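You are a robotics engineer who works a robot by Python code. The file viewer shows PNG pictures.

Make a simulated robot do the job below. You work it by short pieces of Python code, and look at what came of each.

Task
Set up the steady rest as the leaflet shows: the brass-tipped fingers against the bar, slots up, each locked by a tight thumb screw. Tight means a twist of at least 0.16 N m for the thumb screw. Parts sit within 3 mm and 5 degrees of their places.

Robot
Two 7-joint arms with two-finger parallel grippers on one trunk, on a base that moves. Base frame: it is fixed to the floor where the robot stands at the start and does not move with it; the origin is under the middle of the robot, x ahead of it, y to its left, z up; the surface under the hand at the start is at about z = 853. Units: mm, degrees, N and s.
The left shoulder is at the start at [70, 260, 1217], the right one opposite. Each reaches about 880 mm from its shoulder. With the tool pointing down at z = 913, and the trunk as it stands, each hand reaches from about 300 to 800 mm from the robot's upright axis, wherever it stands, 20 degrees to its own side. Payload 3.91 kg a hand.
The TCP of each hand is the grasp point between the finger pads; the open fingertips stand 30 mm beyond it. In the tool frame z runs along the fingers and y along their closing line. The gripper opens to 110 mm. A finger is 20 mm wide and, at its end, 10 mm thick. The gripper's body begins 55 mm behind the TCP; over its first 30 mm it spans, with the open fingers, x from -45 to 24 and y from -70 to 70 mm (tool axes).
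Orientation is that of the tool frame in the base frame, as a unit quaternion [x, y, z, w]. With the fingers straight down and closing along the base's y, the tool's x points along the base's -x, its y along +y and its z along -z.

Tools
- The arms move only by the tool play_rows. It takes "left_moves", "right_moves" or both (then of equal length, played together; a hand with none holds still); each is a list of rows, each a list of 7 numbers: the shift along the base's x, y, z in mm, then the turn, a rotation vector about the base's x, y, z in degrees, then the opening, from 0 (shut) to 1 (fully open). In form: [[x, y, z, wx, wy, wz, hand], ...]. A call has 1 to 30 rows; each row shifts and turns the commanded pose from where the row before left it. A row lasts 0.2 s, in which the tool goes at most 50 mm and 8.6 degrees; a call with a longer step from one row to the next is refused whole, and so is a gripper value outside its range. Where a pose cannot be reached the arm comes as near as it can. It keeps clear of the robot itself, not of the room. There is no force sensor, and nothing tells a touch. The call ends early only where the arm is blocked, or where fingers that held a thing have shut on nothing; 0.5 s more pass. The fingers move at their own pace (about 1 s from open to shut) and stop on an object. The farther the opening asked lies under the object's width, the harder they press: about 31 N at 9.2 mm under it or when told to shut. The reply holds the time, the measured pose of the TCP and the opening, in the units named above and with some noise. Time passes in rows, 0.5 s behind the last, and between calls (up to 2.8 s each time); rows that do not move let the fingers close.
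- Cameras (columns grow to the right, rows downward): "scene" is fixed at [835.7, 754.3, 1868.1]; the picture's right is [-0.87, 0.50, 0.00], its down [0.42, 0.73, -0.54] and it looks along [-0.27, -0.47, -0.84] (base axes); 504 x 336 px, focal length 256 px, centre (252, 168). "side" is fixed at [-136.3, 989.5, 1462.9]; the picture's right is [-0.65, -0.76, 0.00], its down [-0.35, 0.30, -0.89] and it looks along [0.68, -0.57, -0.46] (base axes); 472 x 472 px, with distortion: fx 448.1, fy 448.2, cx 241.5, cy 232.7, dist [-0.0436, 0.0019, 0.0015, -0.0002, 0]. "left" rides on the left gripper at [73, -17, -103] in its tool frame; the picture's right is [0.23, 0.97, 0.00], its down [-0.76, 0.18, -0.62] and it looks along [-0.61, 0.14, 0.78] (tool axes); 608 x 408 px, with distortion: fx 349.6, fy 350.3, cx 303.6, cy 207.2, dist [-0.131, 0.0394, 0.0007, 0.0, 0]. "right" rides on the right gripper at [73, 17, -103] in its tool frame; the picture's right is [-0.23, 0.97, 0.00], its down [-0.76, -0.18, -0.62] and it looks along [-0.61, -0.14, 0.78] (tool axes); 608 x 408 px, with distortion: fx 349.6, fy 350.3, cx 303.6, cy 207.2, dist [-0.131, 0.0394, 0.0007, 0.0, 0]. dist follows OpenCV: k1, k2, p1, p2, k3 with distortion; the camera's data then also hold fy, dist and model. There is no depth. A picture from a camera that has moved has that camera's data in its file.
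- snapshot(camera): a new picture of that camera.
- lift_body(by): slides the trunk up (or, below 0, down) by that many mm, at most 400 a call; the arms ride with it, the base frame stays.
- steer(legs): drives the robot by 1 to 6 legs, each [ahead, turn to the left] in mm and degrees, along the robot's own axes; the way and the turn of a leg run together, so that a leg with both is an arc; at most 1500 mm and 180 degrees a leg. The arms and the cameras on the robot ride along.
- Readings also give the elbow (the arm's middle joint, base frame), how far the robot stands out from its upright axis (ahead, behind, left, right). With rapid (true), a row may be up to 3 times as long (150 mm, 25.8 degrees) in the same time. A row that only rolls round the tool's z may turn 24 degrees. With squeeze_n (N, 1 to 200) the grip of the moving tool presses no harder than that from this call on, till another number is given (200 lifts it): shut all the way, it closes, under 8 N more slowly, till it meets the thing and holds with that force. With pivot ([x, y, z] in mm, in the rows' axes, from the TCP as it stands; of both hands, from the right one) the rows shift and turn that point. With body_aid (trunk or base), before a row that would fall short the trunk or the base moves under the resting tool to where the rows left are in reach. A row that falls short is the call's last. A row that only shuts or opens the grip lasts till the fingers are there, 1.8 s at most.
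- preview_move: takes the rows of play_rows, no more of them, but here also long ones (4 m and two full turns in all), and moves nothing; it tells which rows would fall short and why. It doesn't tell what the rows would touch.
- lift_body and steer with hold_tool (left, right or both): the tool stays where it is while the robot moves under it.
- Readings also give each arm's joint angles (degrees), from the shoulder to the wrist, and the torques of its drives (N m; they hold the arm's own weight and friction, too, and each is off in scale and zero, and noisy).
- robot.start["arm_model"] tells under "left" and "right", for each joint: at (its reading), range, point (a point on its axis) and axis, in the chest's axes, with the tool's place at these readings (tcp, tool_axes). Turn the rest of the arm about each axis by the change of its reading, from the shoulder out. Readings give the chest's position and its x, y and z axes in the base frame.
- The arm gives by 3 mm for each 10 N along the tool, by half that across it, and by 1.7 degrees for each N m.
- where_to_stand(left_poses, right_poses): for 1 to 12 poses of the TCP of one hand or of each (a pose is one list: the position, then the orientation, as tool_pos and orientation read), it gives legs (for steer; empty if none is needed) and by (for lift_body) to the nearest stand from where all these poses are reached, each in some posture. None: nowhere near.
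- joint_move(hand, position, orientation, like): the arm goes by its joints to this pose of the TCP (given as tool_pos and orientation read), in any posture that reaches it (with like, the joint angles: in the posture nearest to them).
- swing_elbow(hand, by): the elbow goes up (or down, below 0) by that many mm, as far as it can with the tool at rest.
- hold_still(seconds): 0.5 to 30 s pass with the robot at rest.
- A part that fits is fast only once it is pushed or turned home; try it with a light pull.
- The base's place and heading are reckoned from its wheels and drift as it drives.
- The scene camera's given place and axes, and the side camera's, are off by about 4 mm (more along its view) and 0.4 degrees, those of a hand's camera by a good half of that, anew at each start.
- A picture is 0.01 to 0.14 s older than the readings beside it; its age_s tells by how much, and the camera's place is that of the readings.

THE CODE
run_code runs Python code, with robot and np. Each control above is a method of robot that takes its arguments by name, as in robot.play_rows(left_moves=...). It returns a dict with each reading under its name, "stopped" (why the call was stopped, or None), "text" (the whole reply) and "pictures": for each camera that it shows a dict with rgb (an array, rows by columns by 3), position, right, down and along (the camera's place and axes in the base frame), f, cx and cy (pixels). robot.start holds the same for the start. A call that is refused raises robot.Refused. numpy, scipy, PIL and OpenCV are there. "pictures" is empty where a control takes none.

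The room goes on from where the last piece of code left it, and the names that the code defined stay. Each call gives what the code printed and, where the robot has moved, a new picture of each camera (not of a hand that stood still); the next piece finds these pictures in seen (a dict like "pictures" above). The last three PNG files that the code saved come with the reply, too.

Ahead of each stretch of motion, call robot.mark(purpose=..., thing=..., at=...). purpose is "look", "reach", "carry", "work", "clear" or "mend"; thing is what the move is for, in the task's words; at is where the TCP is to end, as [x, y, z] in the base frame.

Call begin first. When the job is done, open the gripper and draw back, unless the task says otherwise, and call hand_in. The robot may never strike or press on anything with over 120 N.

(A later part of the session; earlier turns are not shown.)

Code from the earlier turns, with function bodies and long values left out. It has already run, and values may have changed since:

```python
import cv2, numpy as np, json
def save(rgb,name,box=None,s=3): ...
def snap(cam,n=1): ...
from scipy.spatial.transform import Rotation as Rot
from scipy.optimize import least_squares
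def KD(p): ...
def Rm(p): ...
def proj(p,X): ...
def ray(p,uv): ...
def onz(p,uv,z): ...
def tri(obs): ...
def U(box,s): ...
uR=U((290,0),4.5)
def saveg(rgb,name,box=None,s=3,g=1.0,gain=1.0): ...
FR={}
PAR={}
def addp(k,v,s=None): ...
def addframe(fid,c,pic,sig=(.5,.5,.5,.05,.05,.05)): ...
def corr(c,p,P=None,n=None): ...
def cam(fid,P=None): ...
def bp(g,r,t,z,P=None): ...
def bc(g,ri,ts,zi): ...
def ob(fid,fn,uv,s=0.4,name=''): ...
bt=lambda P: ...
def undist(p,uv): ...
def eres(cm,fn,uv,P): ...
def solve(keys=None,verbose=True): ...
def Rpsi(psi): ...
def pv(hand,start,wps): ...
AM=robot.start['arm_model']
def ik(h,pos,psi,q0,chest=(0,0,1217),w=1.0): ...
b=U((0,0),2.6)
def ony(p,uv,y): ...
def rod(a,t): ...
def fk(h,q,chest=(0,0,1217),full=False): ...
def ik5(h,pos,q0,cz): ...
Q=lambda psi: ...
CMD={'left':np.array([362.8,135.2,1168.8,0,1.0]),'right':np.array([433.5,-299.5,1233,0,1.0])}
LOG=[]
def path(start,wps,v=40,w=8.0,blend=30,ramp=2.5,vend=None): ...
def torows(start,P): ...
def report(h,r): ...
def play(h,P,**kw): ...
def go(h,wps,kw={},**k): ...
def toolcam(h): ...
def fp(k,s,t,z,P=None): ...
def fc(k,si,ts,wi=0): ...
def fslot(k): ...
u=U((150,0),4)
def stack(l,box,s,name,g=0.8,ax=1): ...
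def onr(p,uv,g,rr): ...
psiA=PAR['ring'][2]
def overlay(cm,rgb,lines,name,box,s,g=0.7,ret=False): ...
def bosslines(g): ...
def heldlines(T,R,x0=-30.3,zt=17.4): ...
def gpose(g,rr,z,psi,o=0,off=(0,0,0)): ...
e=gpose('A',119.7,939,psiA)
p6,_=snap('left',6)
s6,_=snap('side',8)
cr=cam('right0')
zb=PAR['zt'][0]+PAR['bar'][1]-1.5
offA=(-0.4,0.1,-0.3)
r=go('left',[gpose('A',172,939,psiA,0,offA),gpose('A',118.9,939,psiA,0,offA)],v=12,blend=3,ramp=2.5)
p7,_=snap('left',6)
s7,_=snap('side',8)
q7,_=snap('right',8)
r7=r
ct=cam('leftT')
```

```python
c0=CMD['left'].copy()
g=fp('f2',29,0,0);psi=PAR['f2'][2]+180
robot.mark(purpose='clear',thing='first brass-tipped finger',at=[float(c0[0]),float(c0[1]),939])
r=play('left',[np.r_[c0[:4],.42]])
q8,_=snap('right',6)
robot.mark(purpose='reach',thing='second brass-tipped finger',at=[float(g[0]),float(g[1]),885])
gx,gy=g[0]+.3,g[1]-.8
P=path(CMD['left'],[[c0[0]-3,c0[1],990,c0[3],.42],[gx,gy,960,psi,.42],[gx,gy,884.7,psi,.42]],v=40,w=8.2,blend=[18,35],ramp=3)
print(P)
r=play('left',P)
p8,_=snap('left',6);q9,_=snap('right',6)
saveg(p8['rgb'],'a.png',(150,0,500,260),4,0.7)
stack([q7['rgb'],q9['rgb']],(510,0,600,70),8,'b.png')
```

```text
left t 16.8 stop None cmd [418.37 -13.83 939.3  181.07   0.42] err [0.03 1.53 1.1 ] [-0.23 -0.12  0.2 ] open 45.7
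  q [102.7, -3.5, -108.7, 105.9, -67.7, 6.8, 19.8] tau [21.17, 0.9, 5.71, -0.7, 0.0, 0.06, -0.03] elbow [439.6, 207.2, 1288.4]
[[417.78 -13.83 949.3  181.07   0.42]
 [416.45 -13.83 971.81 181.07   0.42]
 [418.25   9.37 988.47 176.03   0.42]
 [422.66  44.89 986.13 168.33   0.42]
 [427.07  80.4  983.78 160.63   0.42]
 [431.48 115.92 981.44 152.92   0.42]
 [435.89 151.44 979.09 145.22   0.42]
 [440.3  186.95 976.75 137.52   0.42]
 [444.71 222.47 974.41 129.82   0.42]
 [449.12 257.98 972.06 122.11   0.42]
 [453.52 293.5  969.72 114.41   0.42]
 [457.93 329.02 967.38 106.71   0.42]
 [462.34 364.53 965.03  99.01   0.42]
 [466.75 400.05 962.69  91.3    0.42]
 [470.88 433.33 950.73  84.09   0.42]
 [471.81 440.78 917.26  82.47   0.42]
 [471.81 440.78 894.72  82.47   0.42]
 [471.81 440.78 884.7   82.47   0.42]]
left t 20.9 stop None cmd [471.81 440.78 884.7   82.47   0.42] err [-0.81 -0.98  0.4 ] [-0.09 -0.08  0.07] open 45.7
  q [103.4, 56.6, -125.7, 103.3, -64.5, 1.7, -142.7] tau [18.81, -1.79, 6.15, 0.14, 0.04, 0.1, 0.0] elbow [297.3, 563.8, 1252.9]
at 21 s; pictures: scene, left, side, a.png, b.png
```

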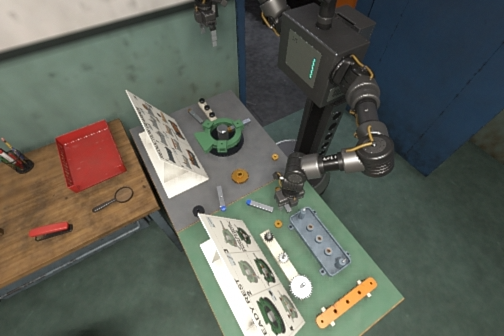

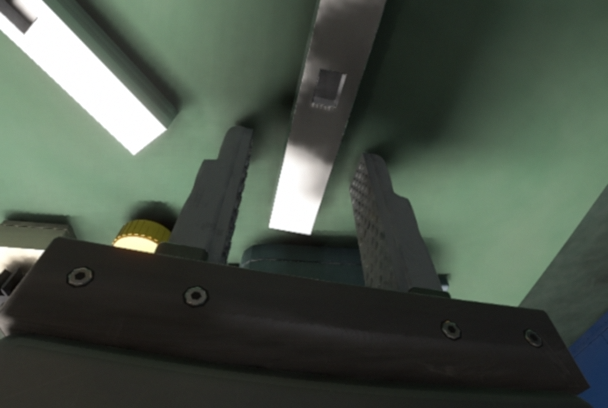

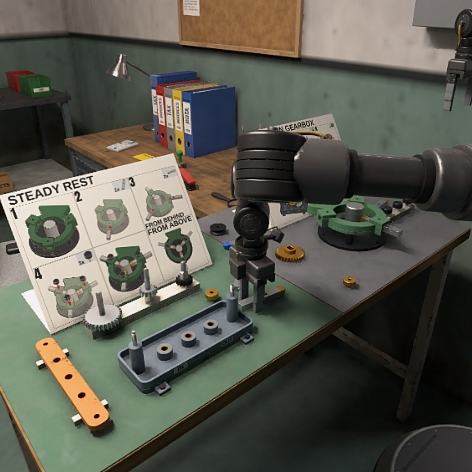

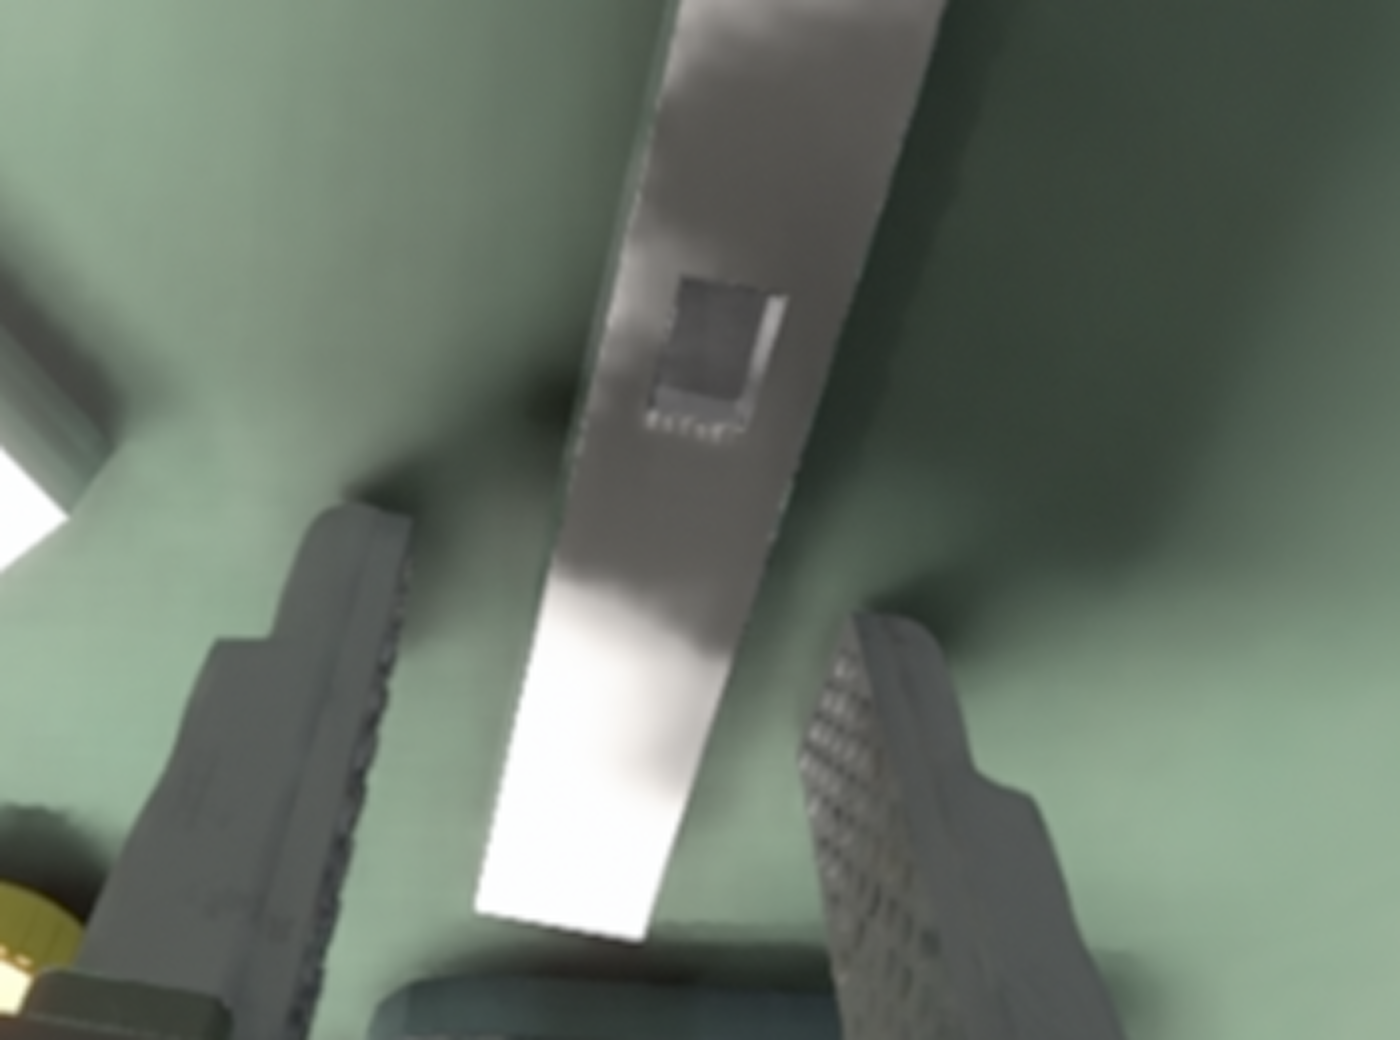

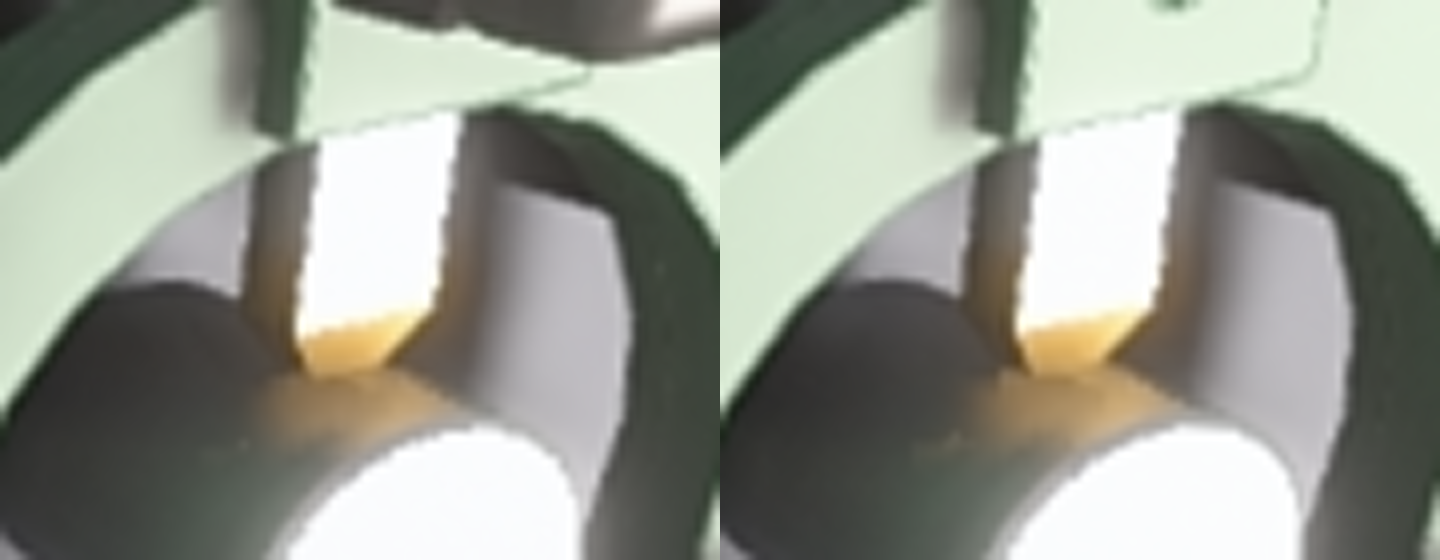

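```python
c0=CMD['left'].copy()
psiC=PAR['ring'][2]-120
offC=(-0.3,0.6,0.1)
c1=np.r_[c0[:4],0]
P=path(c1,[[c0[0],c0[1],935,c0[3],0],gpose('C',235,942,psiC,0,offC),gpose('C',209,939.4,psiC,0,offC)],v=36,w=7.5,blend=[25,15],ramp=3)
o=robot.preview_move(left_moves=torows(c1,np.vstack([P,gpose('C',119,939.4,psiC,0,offC)])));print(o['text'])
if o.get('every row is in reach') is not None or 'every row' in o['text']:
    r=play('left',[np.r_[c0[:4],.21],c1])
    if 17<r['left_opening']<22:
        robot.mark(purpose='carry',thing='second brass-tipped finger',at=[float(x) for x in P[-1][:3]])
        r=play('left',P)
        p9,_=snap('left',6);s9,_=snap('side',10);c9,_=snap('scene',10);r9=r
        saveg(p9['rgb'],'a.png',(150,0,500,260),4,0.7)
        Ls=bosslines('C')+heldlines(np.array(r['left_tool_pos']),Rot.from_quat(r['left_orientation']))
        overlay(cam('side0'),s9['rgb'],Ls,'b.png',(260,190,340,240),18)
        overlay(cam('scene0'),c9['rgb'],Ls,'c.png',(195,130,245,175),22)
```

```text
every row is in reach
left t 22.1 stop None cmd [471.81 440.78 884.7   82.47   0.  ] err [-0.51 -1.38 -0.6 ] [-0.09 -0.08  0.15] open 19.9
  q [103.4, 56.7, -125.8, 103.3, -64.5, 1.7, -142.7] tau [17.56, -2.34, 6.3, -0.49, 0.0, 0.11, -0.04] elbow [296.2, 561.8, 1253.6]
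left t 25.2 stop None cmd [638.16 170.38 939.3   61.1    0.  ] err [ 0.14 -1.48  0.9 ] [ 0.17 -0.3   0.34] open 19.9
  q [100.9, 9.9, -120.7, 65.3, -67.5, 21.2, -151.7] tau [28.0, 0.57, 5.23, -3.99, 0.07, 0.31, -0.04] elbow [443.8, 301.0, 1272.0]
at 25 s; pictures: scene, left, side, a.png, b.png, c.png
```

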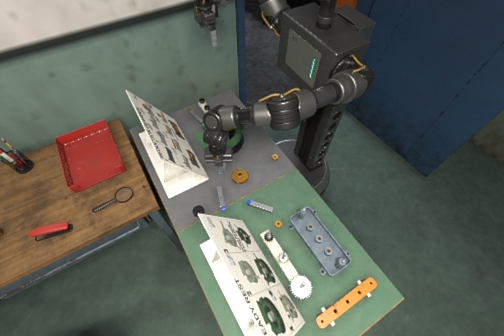

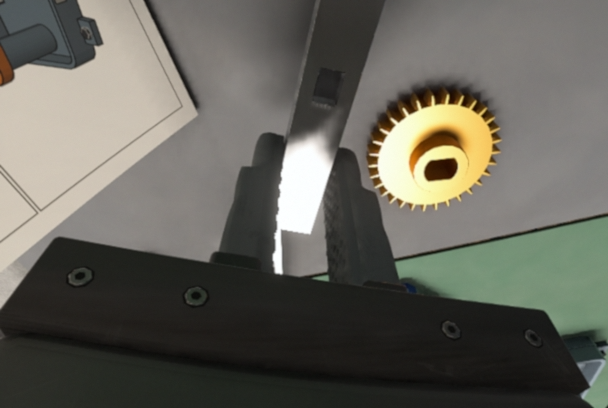

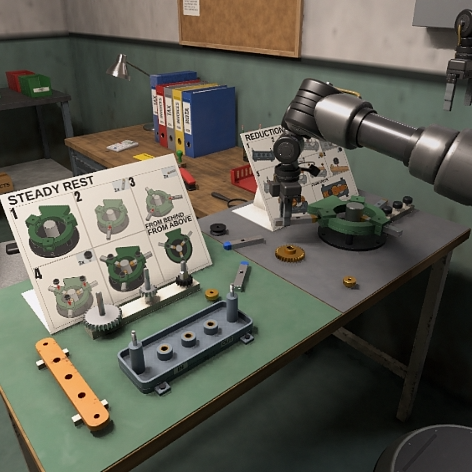

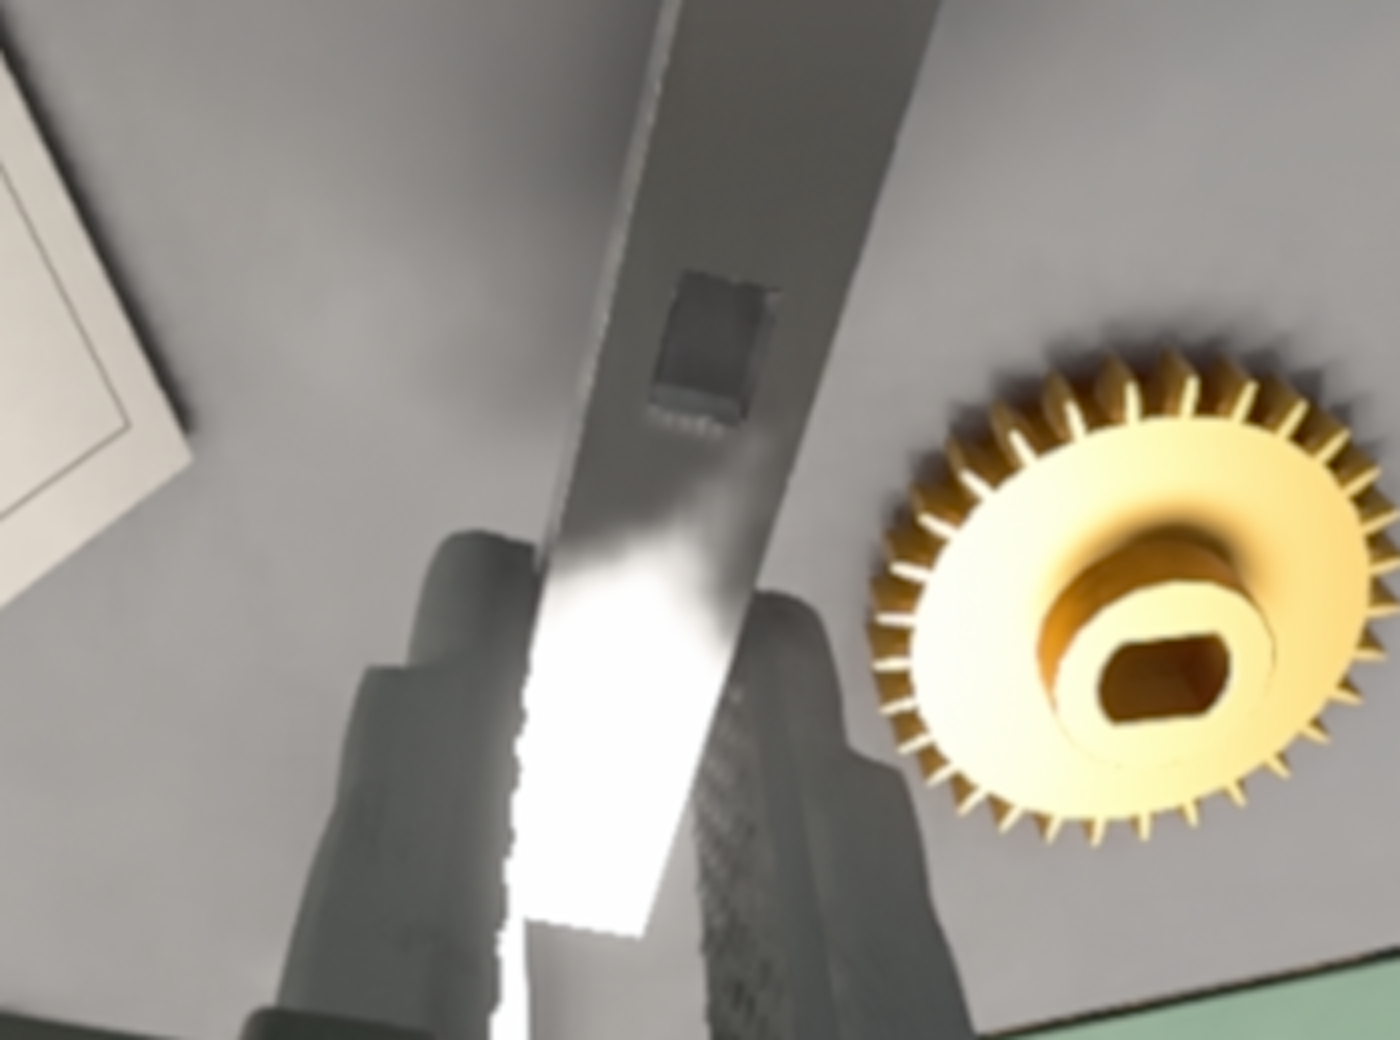

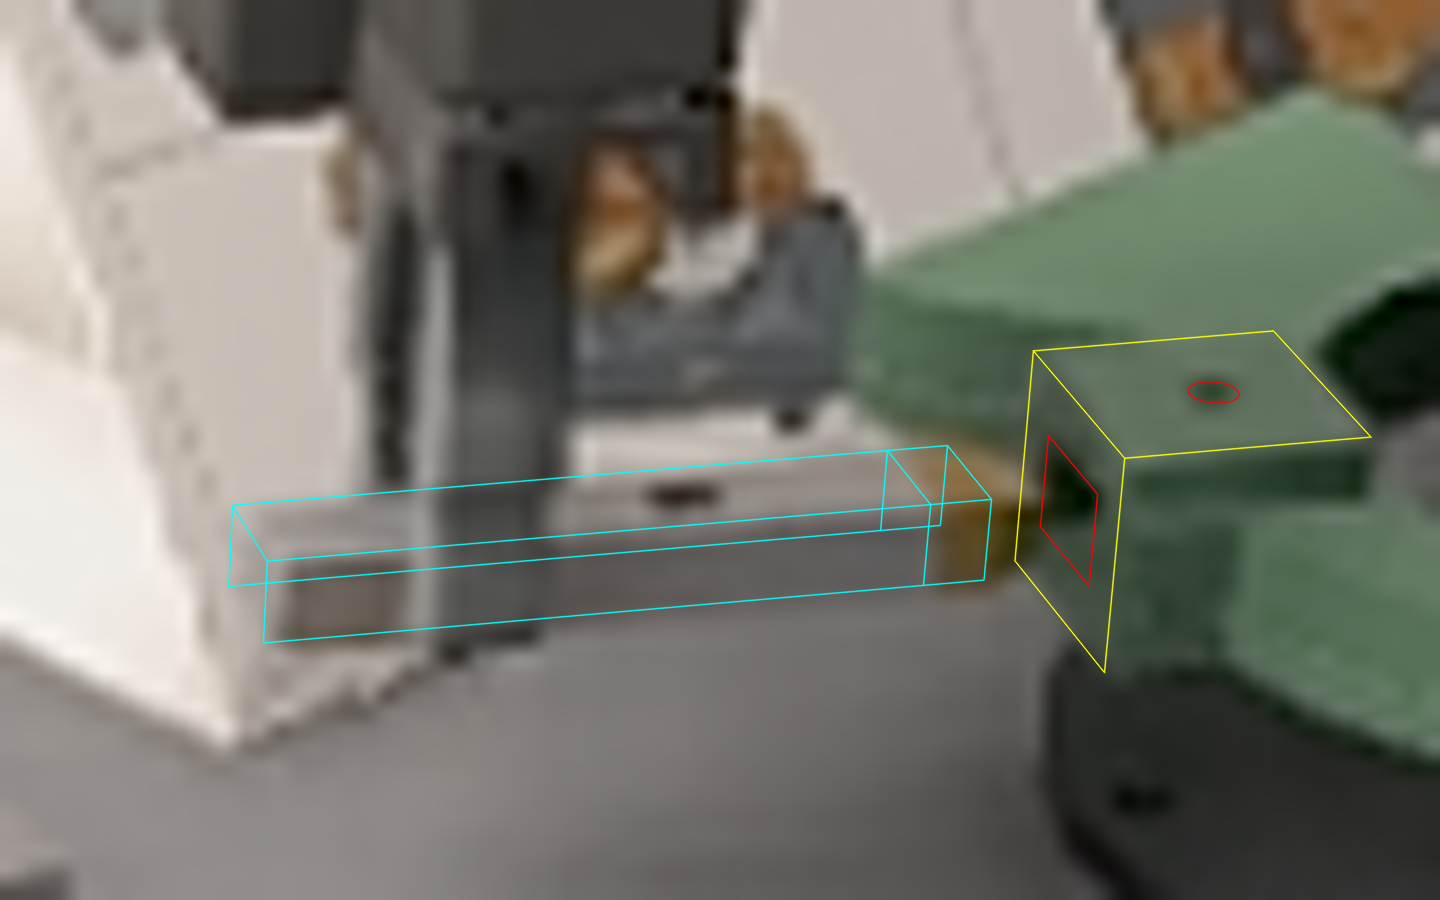

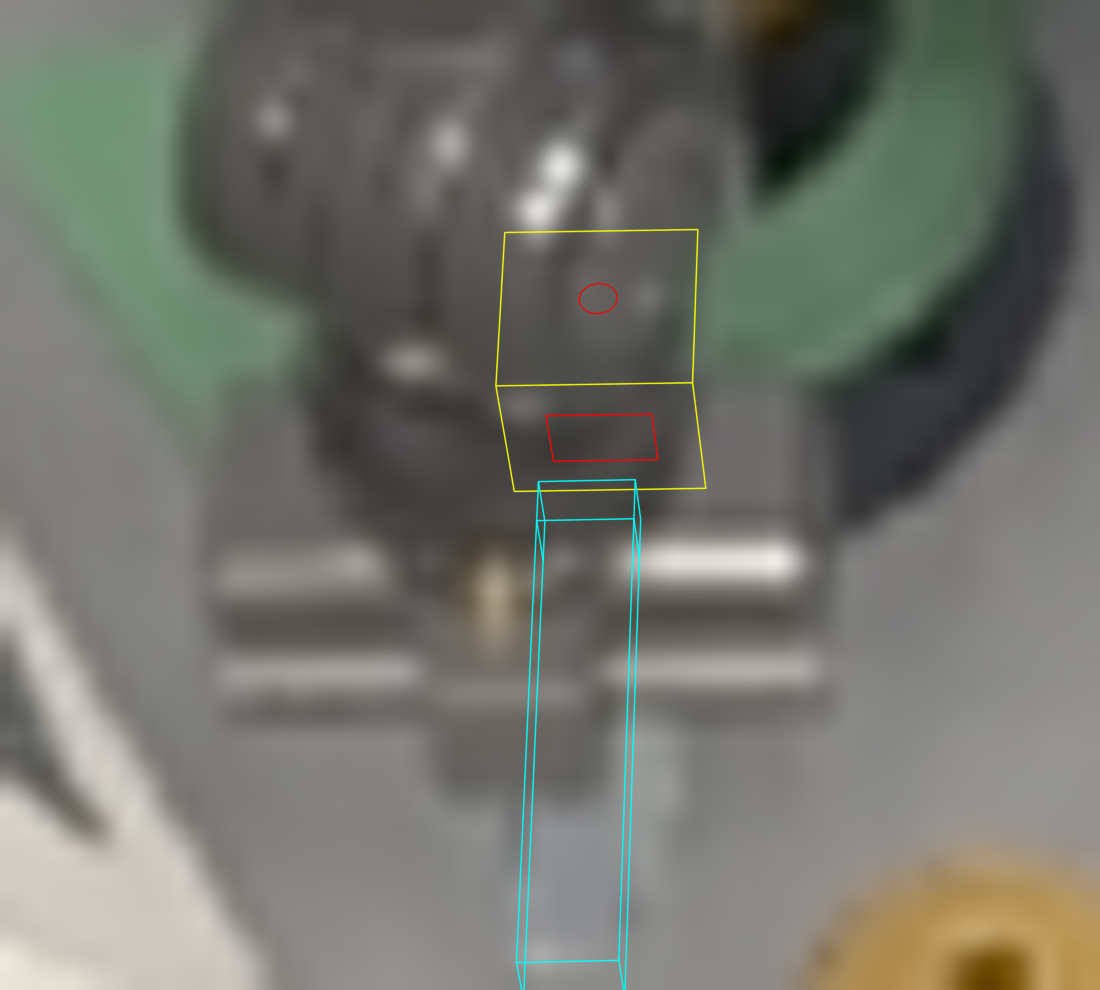

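```python
def est(h,r,p):
    Rt=Rm(p).T@Rm(FR[h+'T'][1]);Tc=p['position']-Rt@np.array([72.7,-16.9 if h=='left' else 16.9,-103.2])
    R=Rot.from_matrix(np.array([Rt,Rot.from_quat(r[h+'_orientation']).as_matrix()])).mean()
    return (Tc+np.array(r[h+'_tool_pos']))/2,R
def ing(g,X):
    o=bp(g,0,0,0);return np.array([(X-o)@(bp(g,1,0,0)-o),(X-o)@(bp(g,0,1,0)-o),X[2]])
T,R=est('left',r9,p9);print('tcp',ing('C',T),'fk',ing('C',fk('left',r9['left_joint angles'])[0]),'tip',ing('C',T+R.apply([95,-.3,24.4])),'cmd',ing('C',CMD['left'][:3]))
T7,R7=est('left',r7,p7);print('A home tcp',ing('A',T7),'tip',ing('A',T7+R7.apply([95,-.2,24.4])))
offC=(T-CMD['left'][:3])*0.7;offC[2]=0;print(offC)
e=gpose('C',118.6,939.7,psiC-.25,0,offC*0.6)
robot.mark(purpose='work',thing='second brass-tipped finger',at=[float(x) for x in e[:3]])
rs=[206,201,195.5,190,184,176,166,155,144,134,127,122.5,120]
P=[gpose('C',x,939.7,psiC-.25,0,offC) for x in rs]+[e]
r=play('left',P);r10=r
p10,_=snap('left',6);s10,_=snap('side',8);q10,_=snap('right',8)
saveg(p10['rgb'],'a.png',(150,0,500,260),4,0.7)
saveg(s10['rgb'],'b.png',(295,180,395,250),12,0.7)
saveg(q10['rgb'],'c.png',(490,10,608,120),9,0.7)
```

```text
tcp [206.78  -1.49 940.54] fk [206.38  -1.13 940.49] tip [111.89  -2.28 915.73] cmd [208.62  -0.55 939.3 ]
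A home tcp [120.12   0.13 939.97] tip [ 25.23  -0.05 915.15]
[-0.05 -1.44  0.  ]
left t 28.5 stop None cmd [594.2   92.71 939.7   60.85   0.  ] err [ 0.4   1.19 -1.2 ] [-0.24 -0.27  0.08] open 19.9
  q [100.7, 5.7, -115.3, 74.2, -69.0, 16.5, -139.7] tau [25.48, -0.69, 7.66, -0.96, 0.23, 0.94, -0.05] elbow [444.1, 270.5, 1273.3]
at 28 s; pictures: scene, left, side, a.png, b.png, c.png
```

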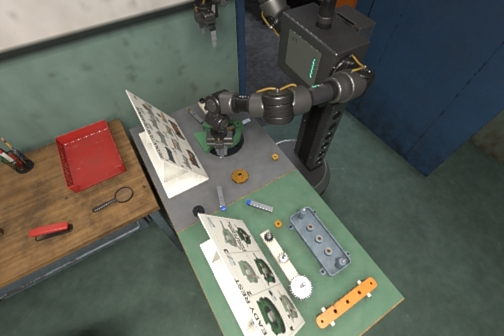

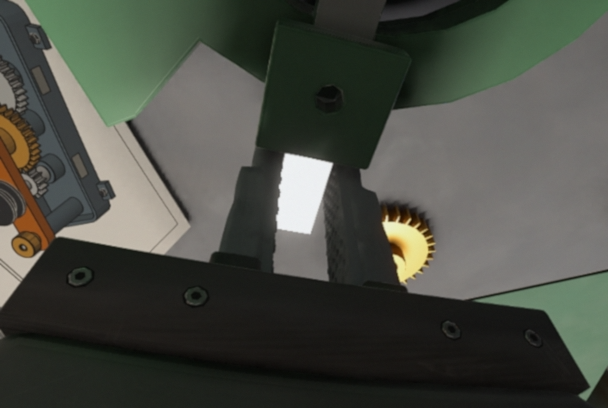

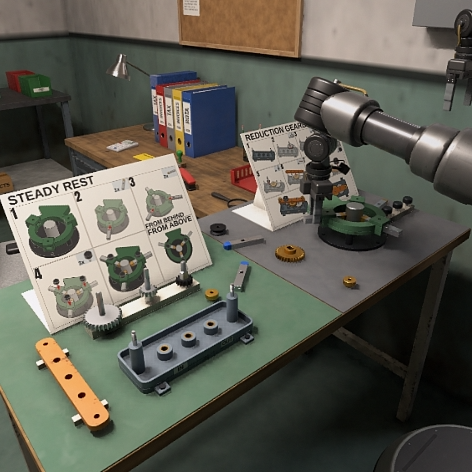

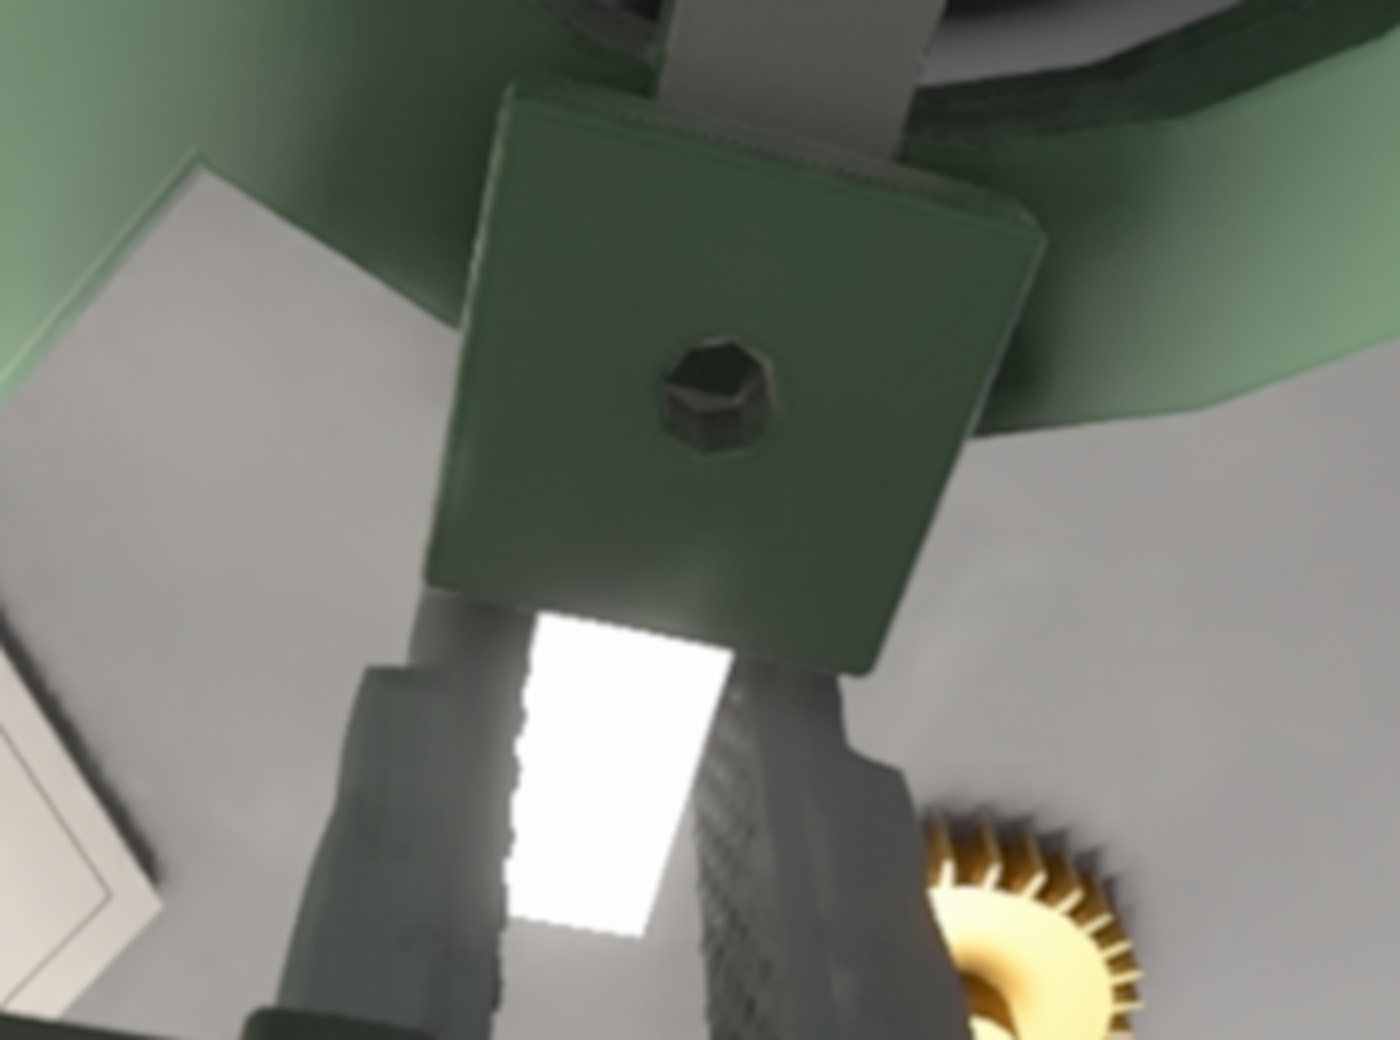

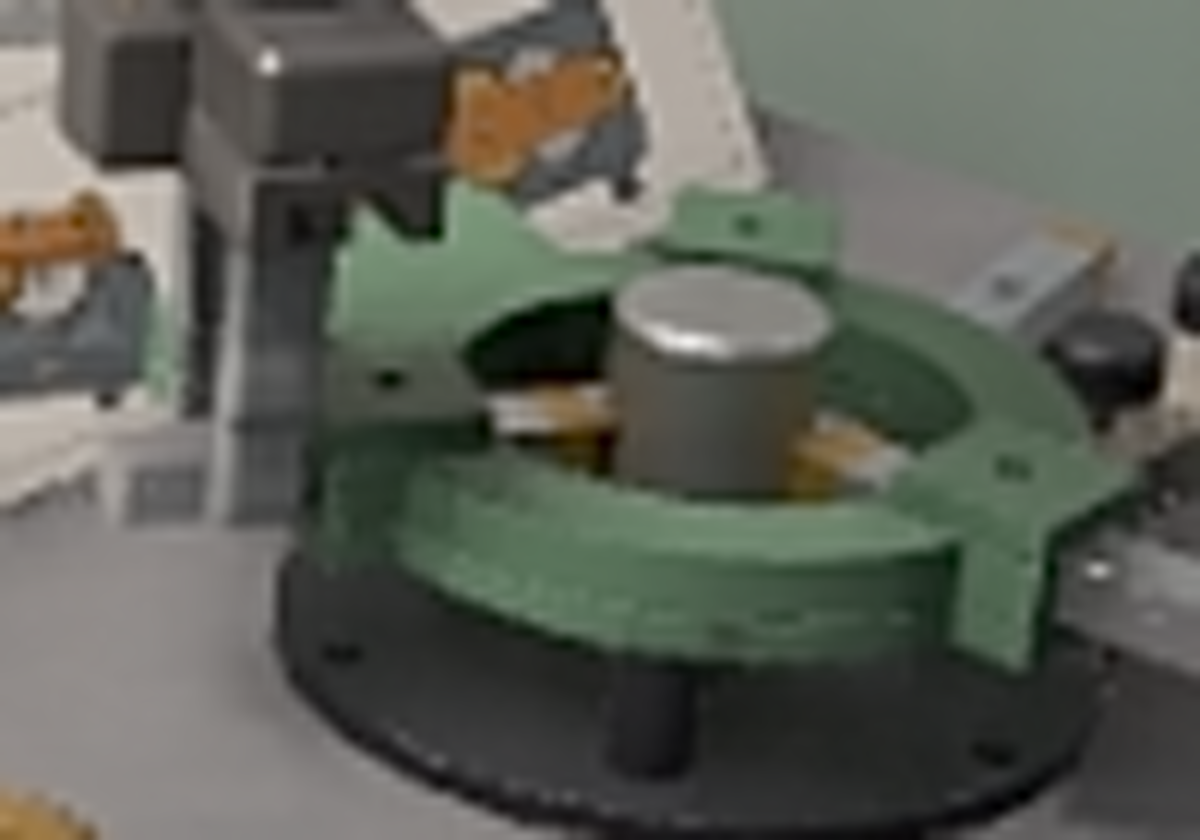

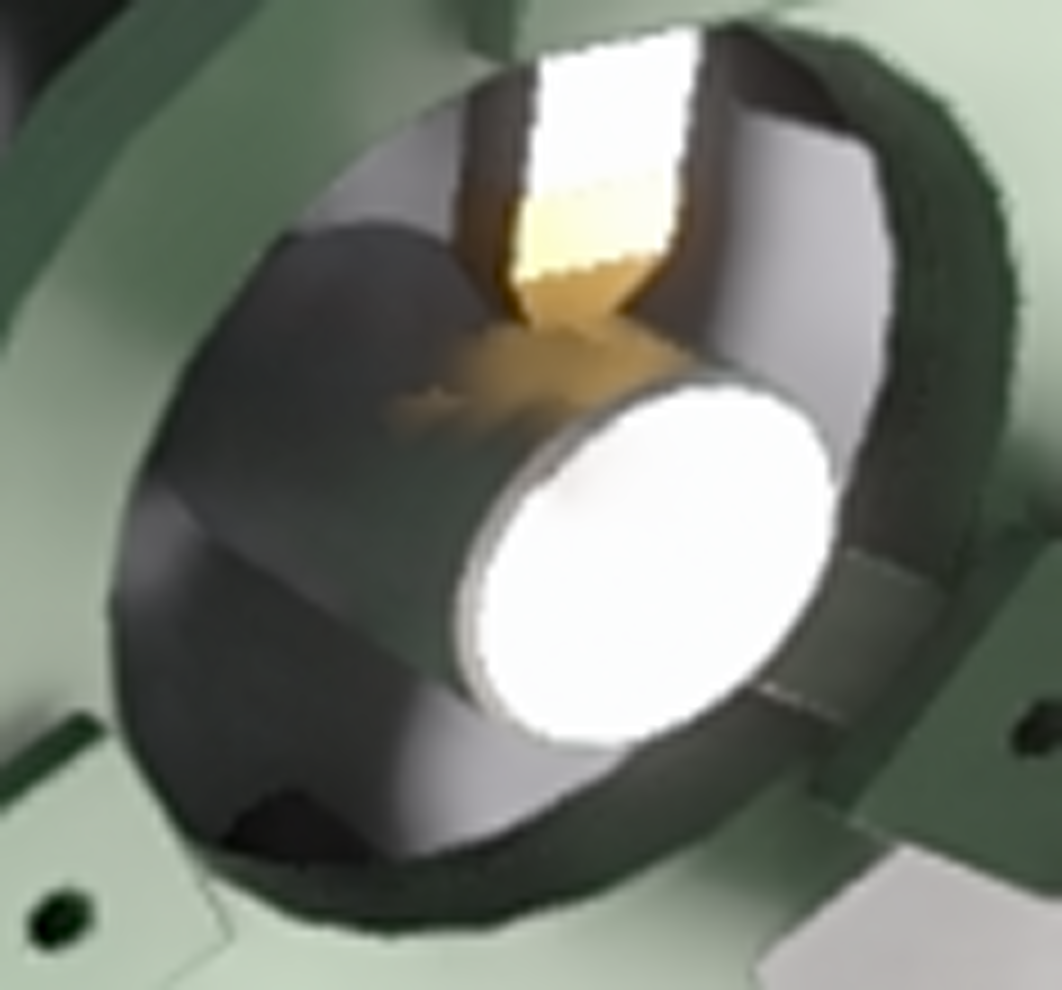

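```python
addframe('left10','left',p10);addframe('left9','left',p9);addframe('left8','left',p8)
for fn,q in((bc('C',0,0,4),(718,396)),(bc('C',2,-1,4),(505,103)),(bc('C',2,1,4),(1047,240)),(bc('C',1,-1,4),(423,585)),(bc('C',1,1,4),(871,680))):ob('left10',fn,u(*q),.6)
ob('left9',lambda P:P['gear'],u(1164,679))
for fn,q in((fc('f2',None,1),(475,911)),(fc('f2',None,-1),(643,941)),(fc('f2',3,1,4),(682,273)),(fc('f2',3,-1,4),(788,296))):ob('left8',fn,u(*q))
solve(verbose=False)
for k in('m_left','m_right','ring','boss','f3','fd','zt','s1','s2','s3'):print(k,PAR[k])
cc=cam('scene0');print('cabinet',onz(cc,b(905,288),0),onz(cc,b(1108,458),0))
def ik5(h,pos,q0,cz,pw=6):
    rg=np.array(AM[h]['range'])[:6]
    def f(q):
        T,R=fk(h,np.r_[q,0],(0,0,cz));u=(q-rg.mean(1))/(np.ptp(rg,axis=1)/2)
        return np.r_[T-pos,300*R[:2,2],u**pw]
    s=least_squares(f,np.clip(q0[:6],rg[:,0]+.1,rg[:,1]-.1),bounds=(rg[:,0],rg[:,1]),max_nfev=200)
    return s.x,np.linalg.norm(s.fun[:5]),np.minimum(s.x-rg[:,0],rg[:,1]-s.x).min()
W2=[[589,-199,885],[644,-191,940],[526,-289,910],[526,-289,990],[525,-167,910],[525,-167,990],[455,-13.5,965],[455,-13.5,1000],[576,60,965],[576,60,1000]]
res=[]
for hd in(40,45,50,55):
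  for d in(-130,-100,-75,-50):
    th=np.radians(hd);o=np.array([d*np.sin(th)/th,d*(1-np.cos(th))/th,0]);Rz=rod([0,0,1],th)
    out=[];ey=[];j2=[]
    for p in W2:
        q,e,m=ik5('right',Rz.T@(p-o),np.array(AM['right']['at']),1217);out.append(round(m) if e<1 else -round(e))
        ey.append((Rz@fk('right',np.r_[q,0],full=True)[2][3]+o)[1]);j2.append(q[1])
    res.append((min(out),hd,d,out,round(min(ey)),round(min(j2))))
for r_ in sorted(res,reverse=True):print(r_)
```

```text
m_left [-0.16 -4.05 -0.82  0.02 -0.01  0.07]
m_right [ 0.32 -0.81 -5.25 -0.15  0.02  0.05]
ring [536.69 -12.05 181.05]
boss [ 81.92 104.35  63.91  20.44  80.86  43.88]
f3 [ 583.33 -170.48  -78.63]
fd [  9.87  14.91  61.62  74.06   4.48 106.99 117.04 128.  ]
zt [853.12]
s1 [ 526.28 -288.77  895.96]
s2 [ 525.39 -228.03  896.66]
s3 [ 524.5  -167.69  896.01]
cabinet [-974.94 -372.25    0.  ] [-1027.77   551.11     0.  ]
(12, 55, -130, [39, 35, 30, 24, 25, 21, 13, 12, 15, 16], -412, 107)
(10, 50, -100, [35, 34, 27, 24, 22, 18, 11, 10, 12, 13], -420, 107)
(9, 50, -130, [34, 32, 31, 27, 27, 24, 17, 16, 9, 11], -414, 107)
(8, 45, -75, [32, 31, 24, 21, 20, 16, 10, 9, 8, 9], -427, 109)
(6, 55, -100, [35, 34, 26, 21, 19, 16, 7, 6, 17, 18], -417, 108)
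(6, 45, -100, [25, 26, 28, 25, 24, 21, 14, 14, 6, 7], -422, 111)
(5, 50, -75, [33, 34, 23, 20, 17, 14, 6, 5, 13, 14], -424, 108)
(4, 45, -130, [19, 20, 33, 29, 27, 27, 13, 15, 4, 5], -415, 111)
(4, 40, -50, [22, 25, 22, 19, 18, 14, 9, 8, 4, 5], -434, 111)
(3, 45, -50, [31, 32, 21, 17, 15, 11, 5, 3, 9, 10], -431, 107)
(2, 40, -75, [18, 21, 26, 23, 23, 19, 9, 11, 2, 3], -429, 111)
(1, 55, -75, [31, 34, 23, 19, 15, 12, 2, 1, 19, 19], -420, 109)
(1, 40, -100, [15, 17, 31, 27, 21, 25, 9, 10, 1, 2], -424, 111)
(0, 50, -50, [29, 34, 20, 16, 13, 9, 1, 0, 14, 15], -427, 108)
(-8, 40, -130, [11, 12, 34, 29, 18, 24, 9, 10, -8, 0], -419, 111)
(-12, 55, -50, [27, 33, 20, 16, 12, 8, -7, -12, 20, 21], -422, 110)
at 28 s; pictures: none, as the robot has not moved
```

```python
c0=CMD['left'].copy()
robot.mark(purpose='clear',thing='second brass-tipped finger',at=[450,280,1030])
c1=np.r_[c0[:4],.42]
P=np.vstack([c1,path(c1,[[c0[0]+1,c0[1]+2,1000,c0[3],.42],[450,280,1030,c0[3],.42]],v=42,blend=22,ramp=3)])
r=play('left',P)
qb,_=snap('right',8);sb,_=snap('side',10);cb,_=snap('scene',10)
g=fp('f3',29,0,0)
robot.mark(purpose='reach',thing='third brass-tipped finger',at=[float(g[0]),float(g[1]),885])
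r=robot.steer(legs=[[-110,50]]);print(r['text']);rS=r
q11,_=snap('right',8)
saveg(q11['rgb'],'a.png',(0,0,608,300),2.5,0.8)
```

```text
left t 31.5 stop None cmd [ 450.    280.   1030.     60.85    0.42] err [-1.2  0.8 -1.2] [-0.2  -0.12  0.33] open 45.8
  q [121.2, 40.2, -119.3, 123.4, -70.2, 15.0, -129.2] tau [18.09, -3.43, 5.98, -2.91, -0.06, 0.27, -0.16] elbow [337.7, 484.8, 1364.4]
clock: 34.5
left_tool_pos: [-9.5, 477.3, 1030.6]
left_orientation: [0.817, -0.576, 0.001, 0.0]
left_opening: 45.8
left_joint angles: [121.2, 40.1, -119.2, 123.3, -70.3, 15.1, -129.1]
left_joint torques: [18.47, -2.72, 6.3, -1.58, 0.03, 0.11, -0.07]
left_elbow: [-232.7, 529.1, 1365.1]
right_tool_pos: [415.4, 81.0, 1232.5]
right_orientation: [-0.41, 0.912, 0.0, 0.0]
right_opening: 110.0
right_joint angles: [-24.2, 146.7, 46.1, 113.5, -70.0, 46.9, 157.4]
right_joint torques: [10.76, 4.82, 4.56, -4.21, -0.08, -0.04, 0.08]
right_elbow: [388.2, -174.1, 1507.6]
trunk travel left (down, up): [-727.0, 213.0]
robot x, y, heading: [-97.4, -47.1, 48.3]
stands out: [509.0, 284.0, 562.0, 529.0]
chest position: [-96.2, -44.0, 1216.6]
chest axes: [[0.6625, 0.749, 0.0002], [-0.749, 0.6625, -0.0003], [-0.0004, 0.0001, 1.0]]
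at 35 s; pictures: scene, right, left, side, a.png
```

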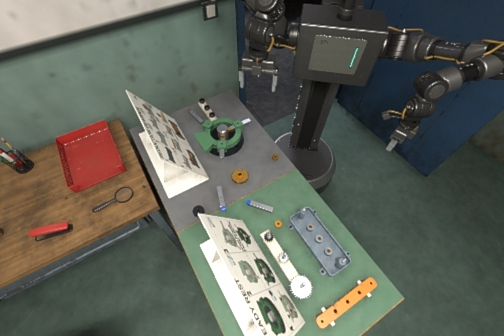

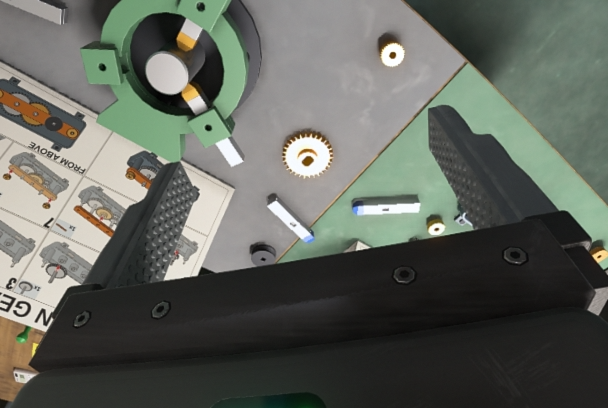

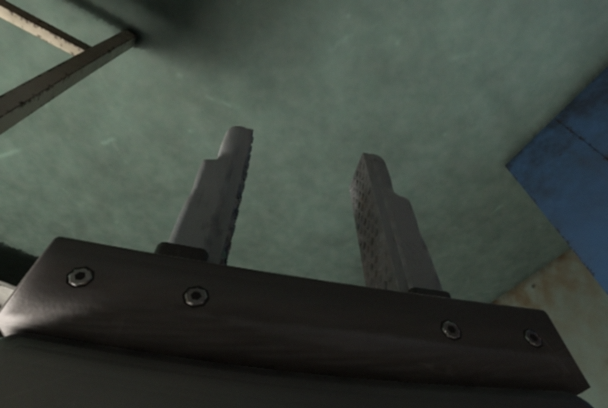

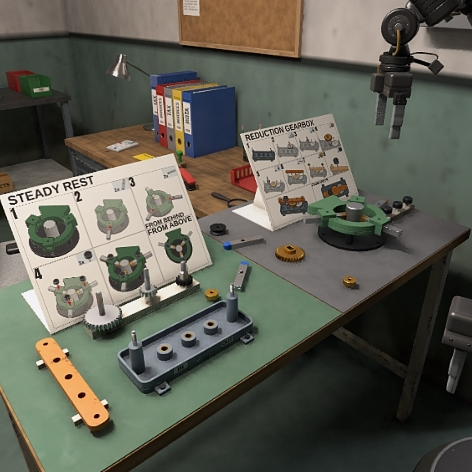

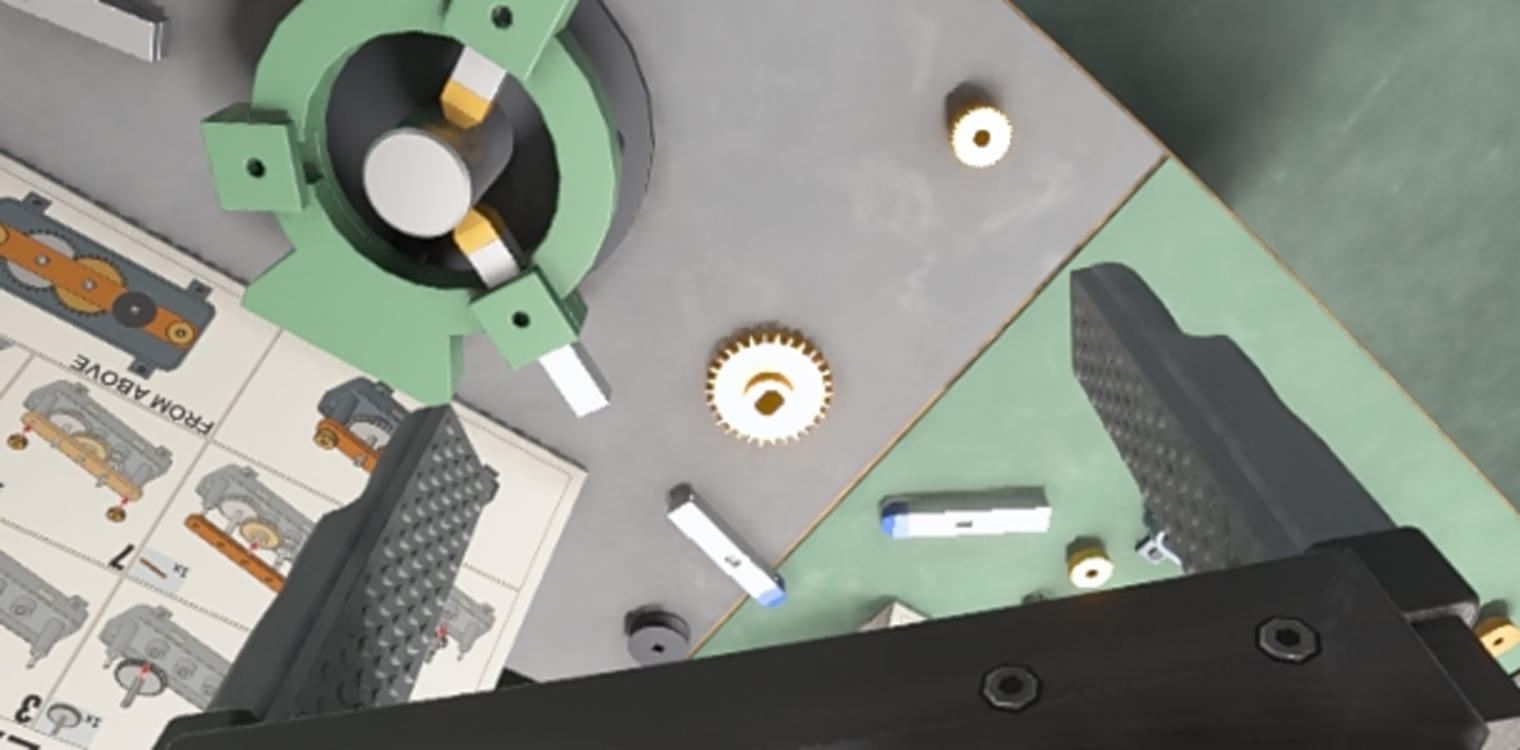

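```python
OLD={f for f in FR if not f.endswith('T')}
addp('odo',[0,0,0],[10,10,2])
def cam(fid,P=None):
    P=P or PAR;c,p=FR[fid];q=corr(c,p,P,P.get('n_'+fid))
    if fid in OLD:
        Rz=rod([0,0,1],np.radians(P['odo'][2]))
        q['position']=Rz@q['position']+np.r_[P['odo'][:2],0]
        for k in('right','down','along'):q[k]=Rz@q[k]
    return q
addframe('right11','right',q11)
saveg(q11['rgb'],'a.png',(60,0,270,175),6,0.8)
v=U((0,0),2.5)
for k,q in(('nut',(982,138)),('gear',(769,402)),('nut2',(1092,573))):ob('right11',(lambda k:lambda P:P[k])(k),v(*q))
for g_,q in(('A',(502,16.5)),('B',(255.5,168)),('C',(521,319.5))):ob('right11',bc(g_,0,0,4),v(*q),.3)
solve(verbose=False)
for k in('odo','m_right','ring','boss','f3','s1','s2','s3','n_right11'):print(k,PAR[k])
T,R=est('right',rS,q11);print(T,np.degrees((R*Rpsi(0).inv()).as_rotvec()))
CMD['right']=np.r_[T,np.degrees((R*Rpsi(0).inv()).as_rotvec())[2],1.0]
g=fp('f3',29.5,0,0);ps3=PAR['f3'][2]+180;psiB=PAR['ring'][2]+120
o=pv('right',CMD['right'][:4],[[g[0],g[1],990,ps3],[g[0],g[1],885,ps3],[g[0],g[1],975,ps3],gpose('B',212,975,psiB)[:4],gpose('B',212,940,psiB)[:4],gpose('B',119,940,psiB)[:4],gpose('B',119,990,psiB)[:4],
  [*PAR['s1'][:2],990,psiB],[*PAR['s1'][:2],910,psiB],[*PAR['s1'][:2],1000,psiB],gpose('C',82,1000,psiB)[:4],gpose('C',82,960,psiB)[:4],gpose('A',82,1000,psiB)[:4],gpose('A',82,960,psiB)[:4]])
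```

```text
odo [ 1.74 -1.32 -0.83]
m_right [ 0.32 -0.92 -4.87 -0.15  0.04  0.07]
ring [538.29 -21.2  180.21]
boss [ 81.96 104.37  63.93  20.44  80.94  43.94]
f3 [ 582.57 -180.21  -79.47]
s1 [ 523.82 -297.61  896.11]
s2 [ 523.84 -236.92  896.79]
s3 [ 523.82 -176.61  896.13]
n_right11 [ 0.   -0.15  0.19  0.   -0.   -0.  ]
[ 415.01   81.37 1233.08] [ 0.01  0.01 48.49]
every row is in reach
at 35 s; pictures: scene, side, a.png
```

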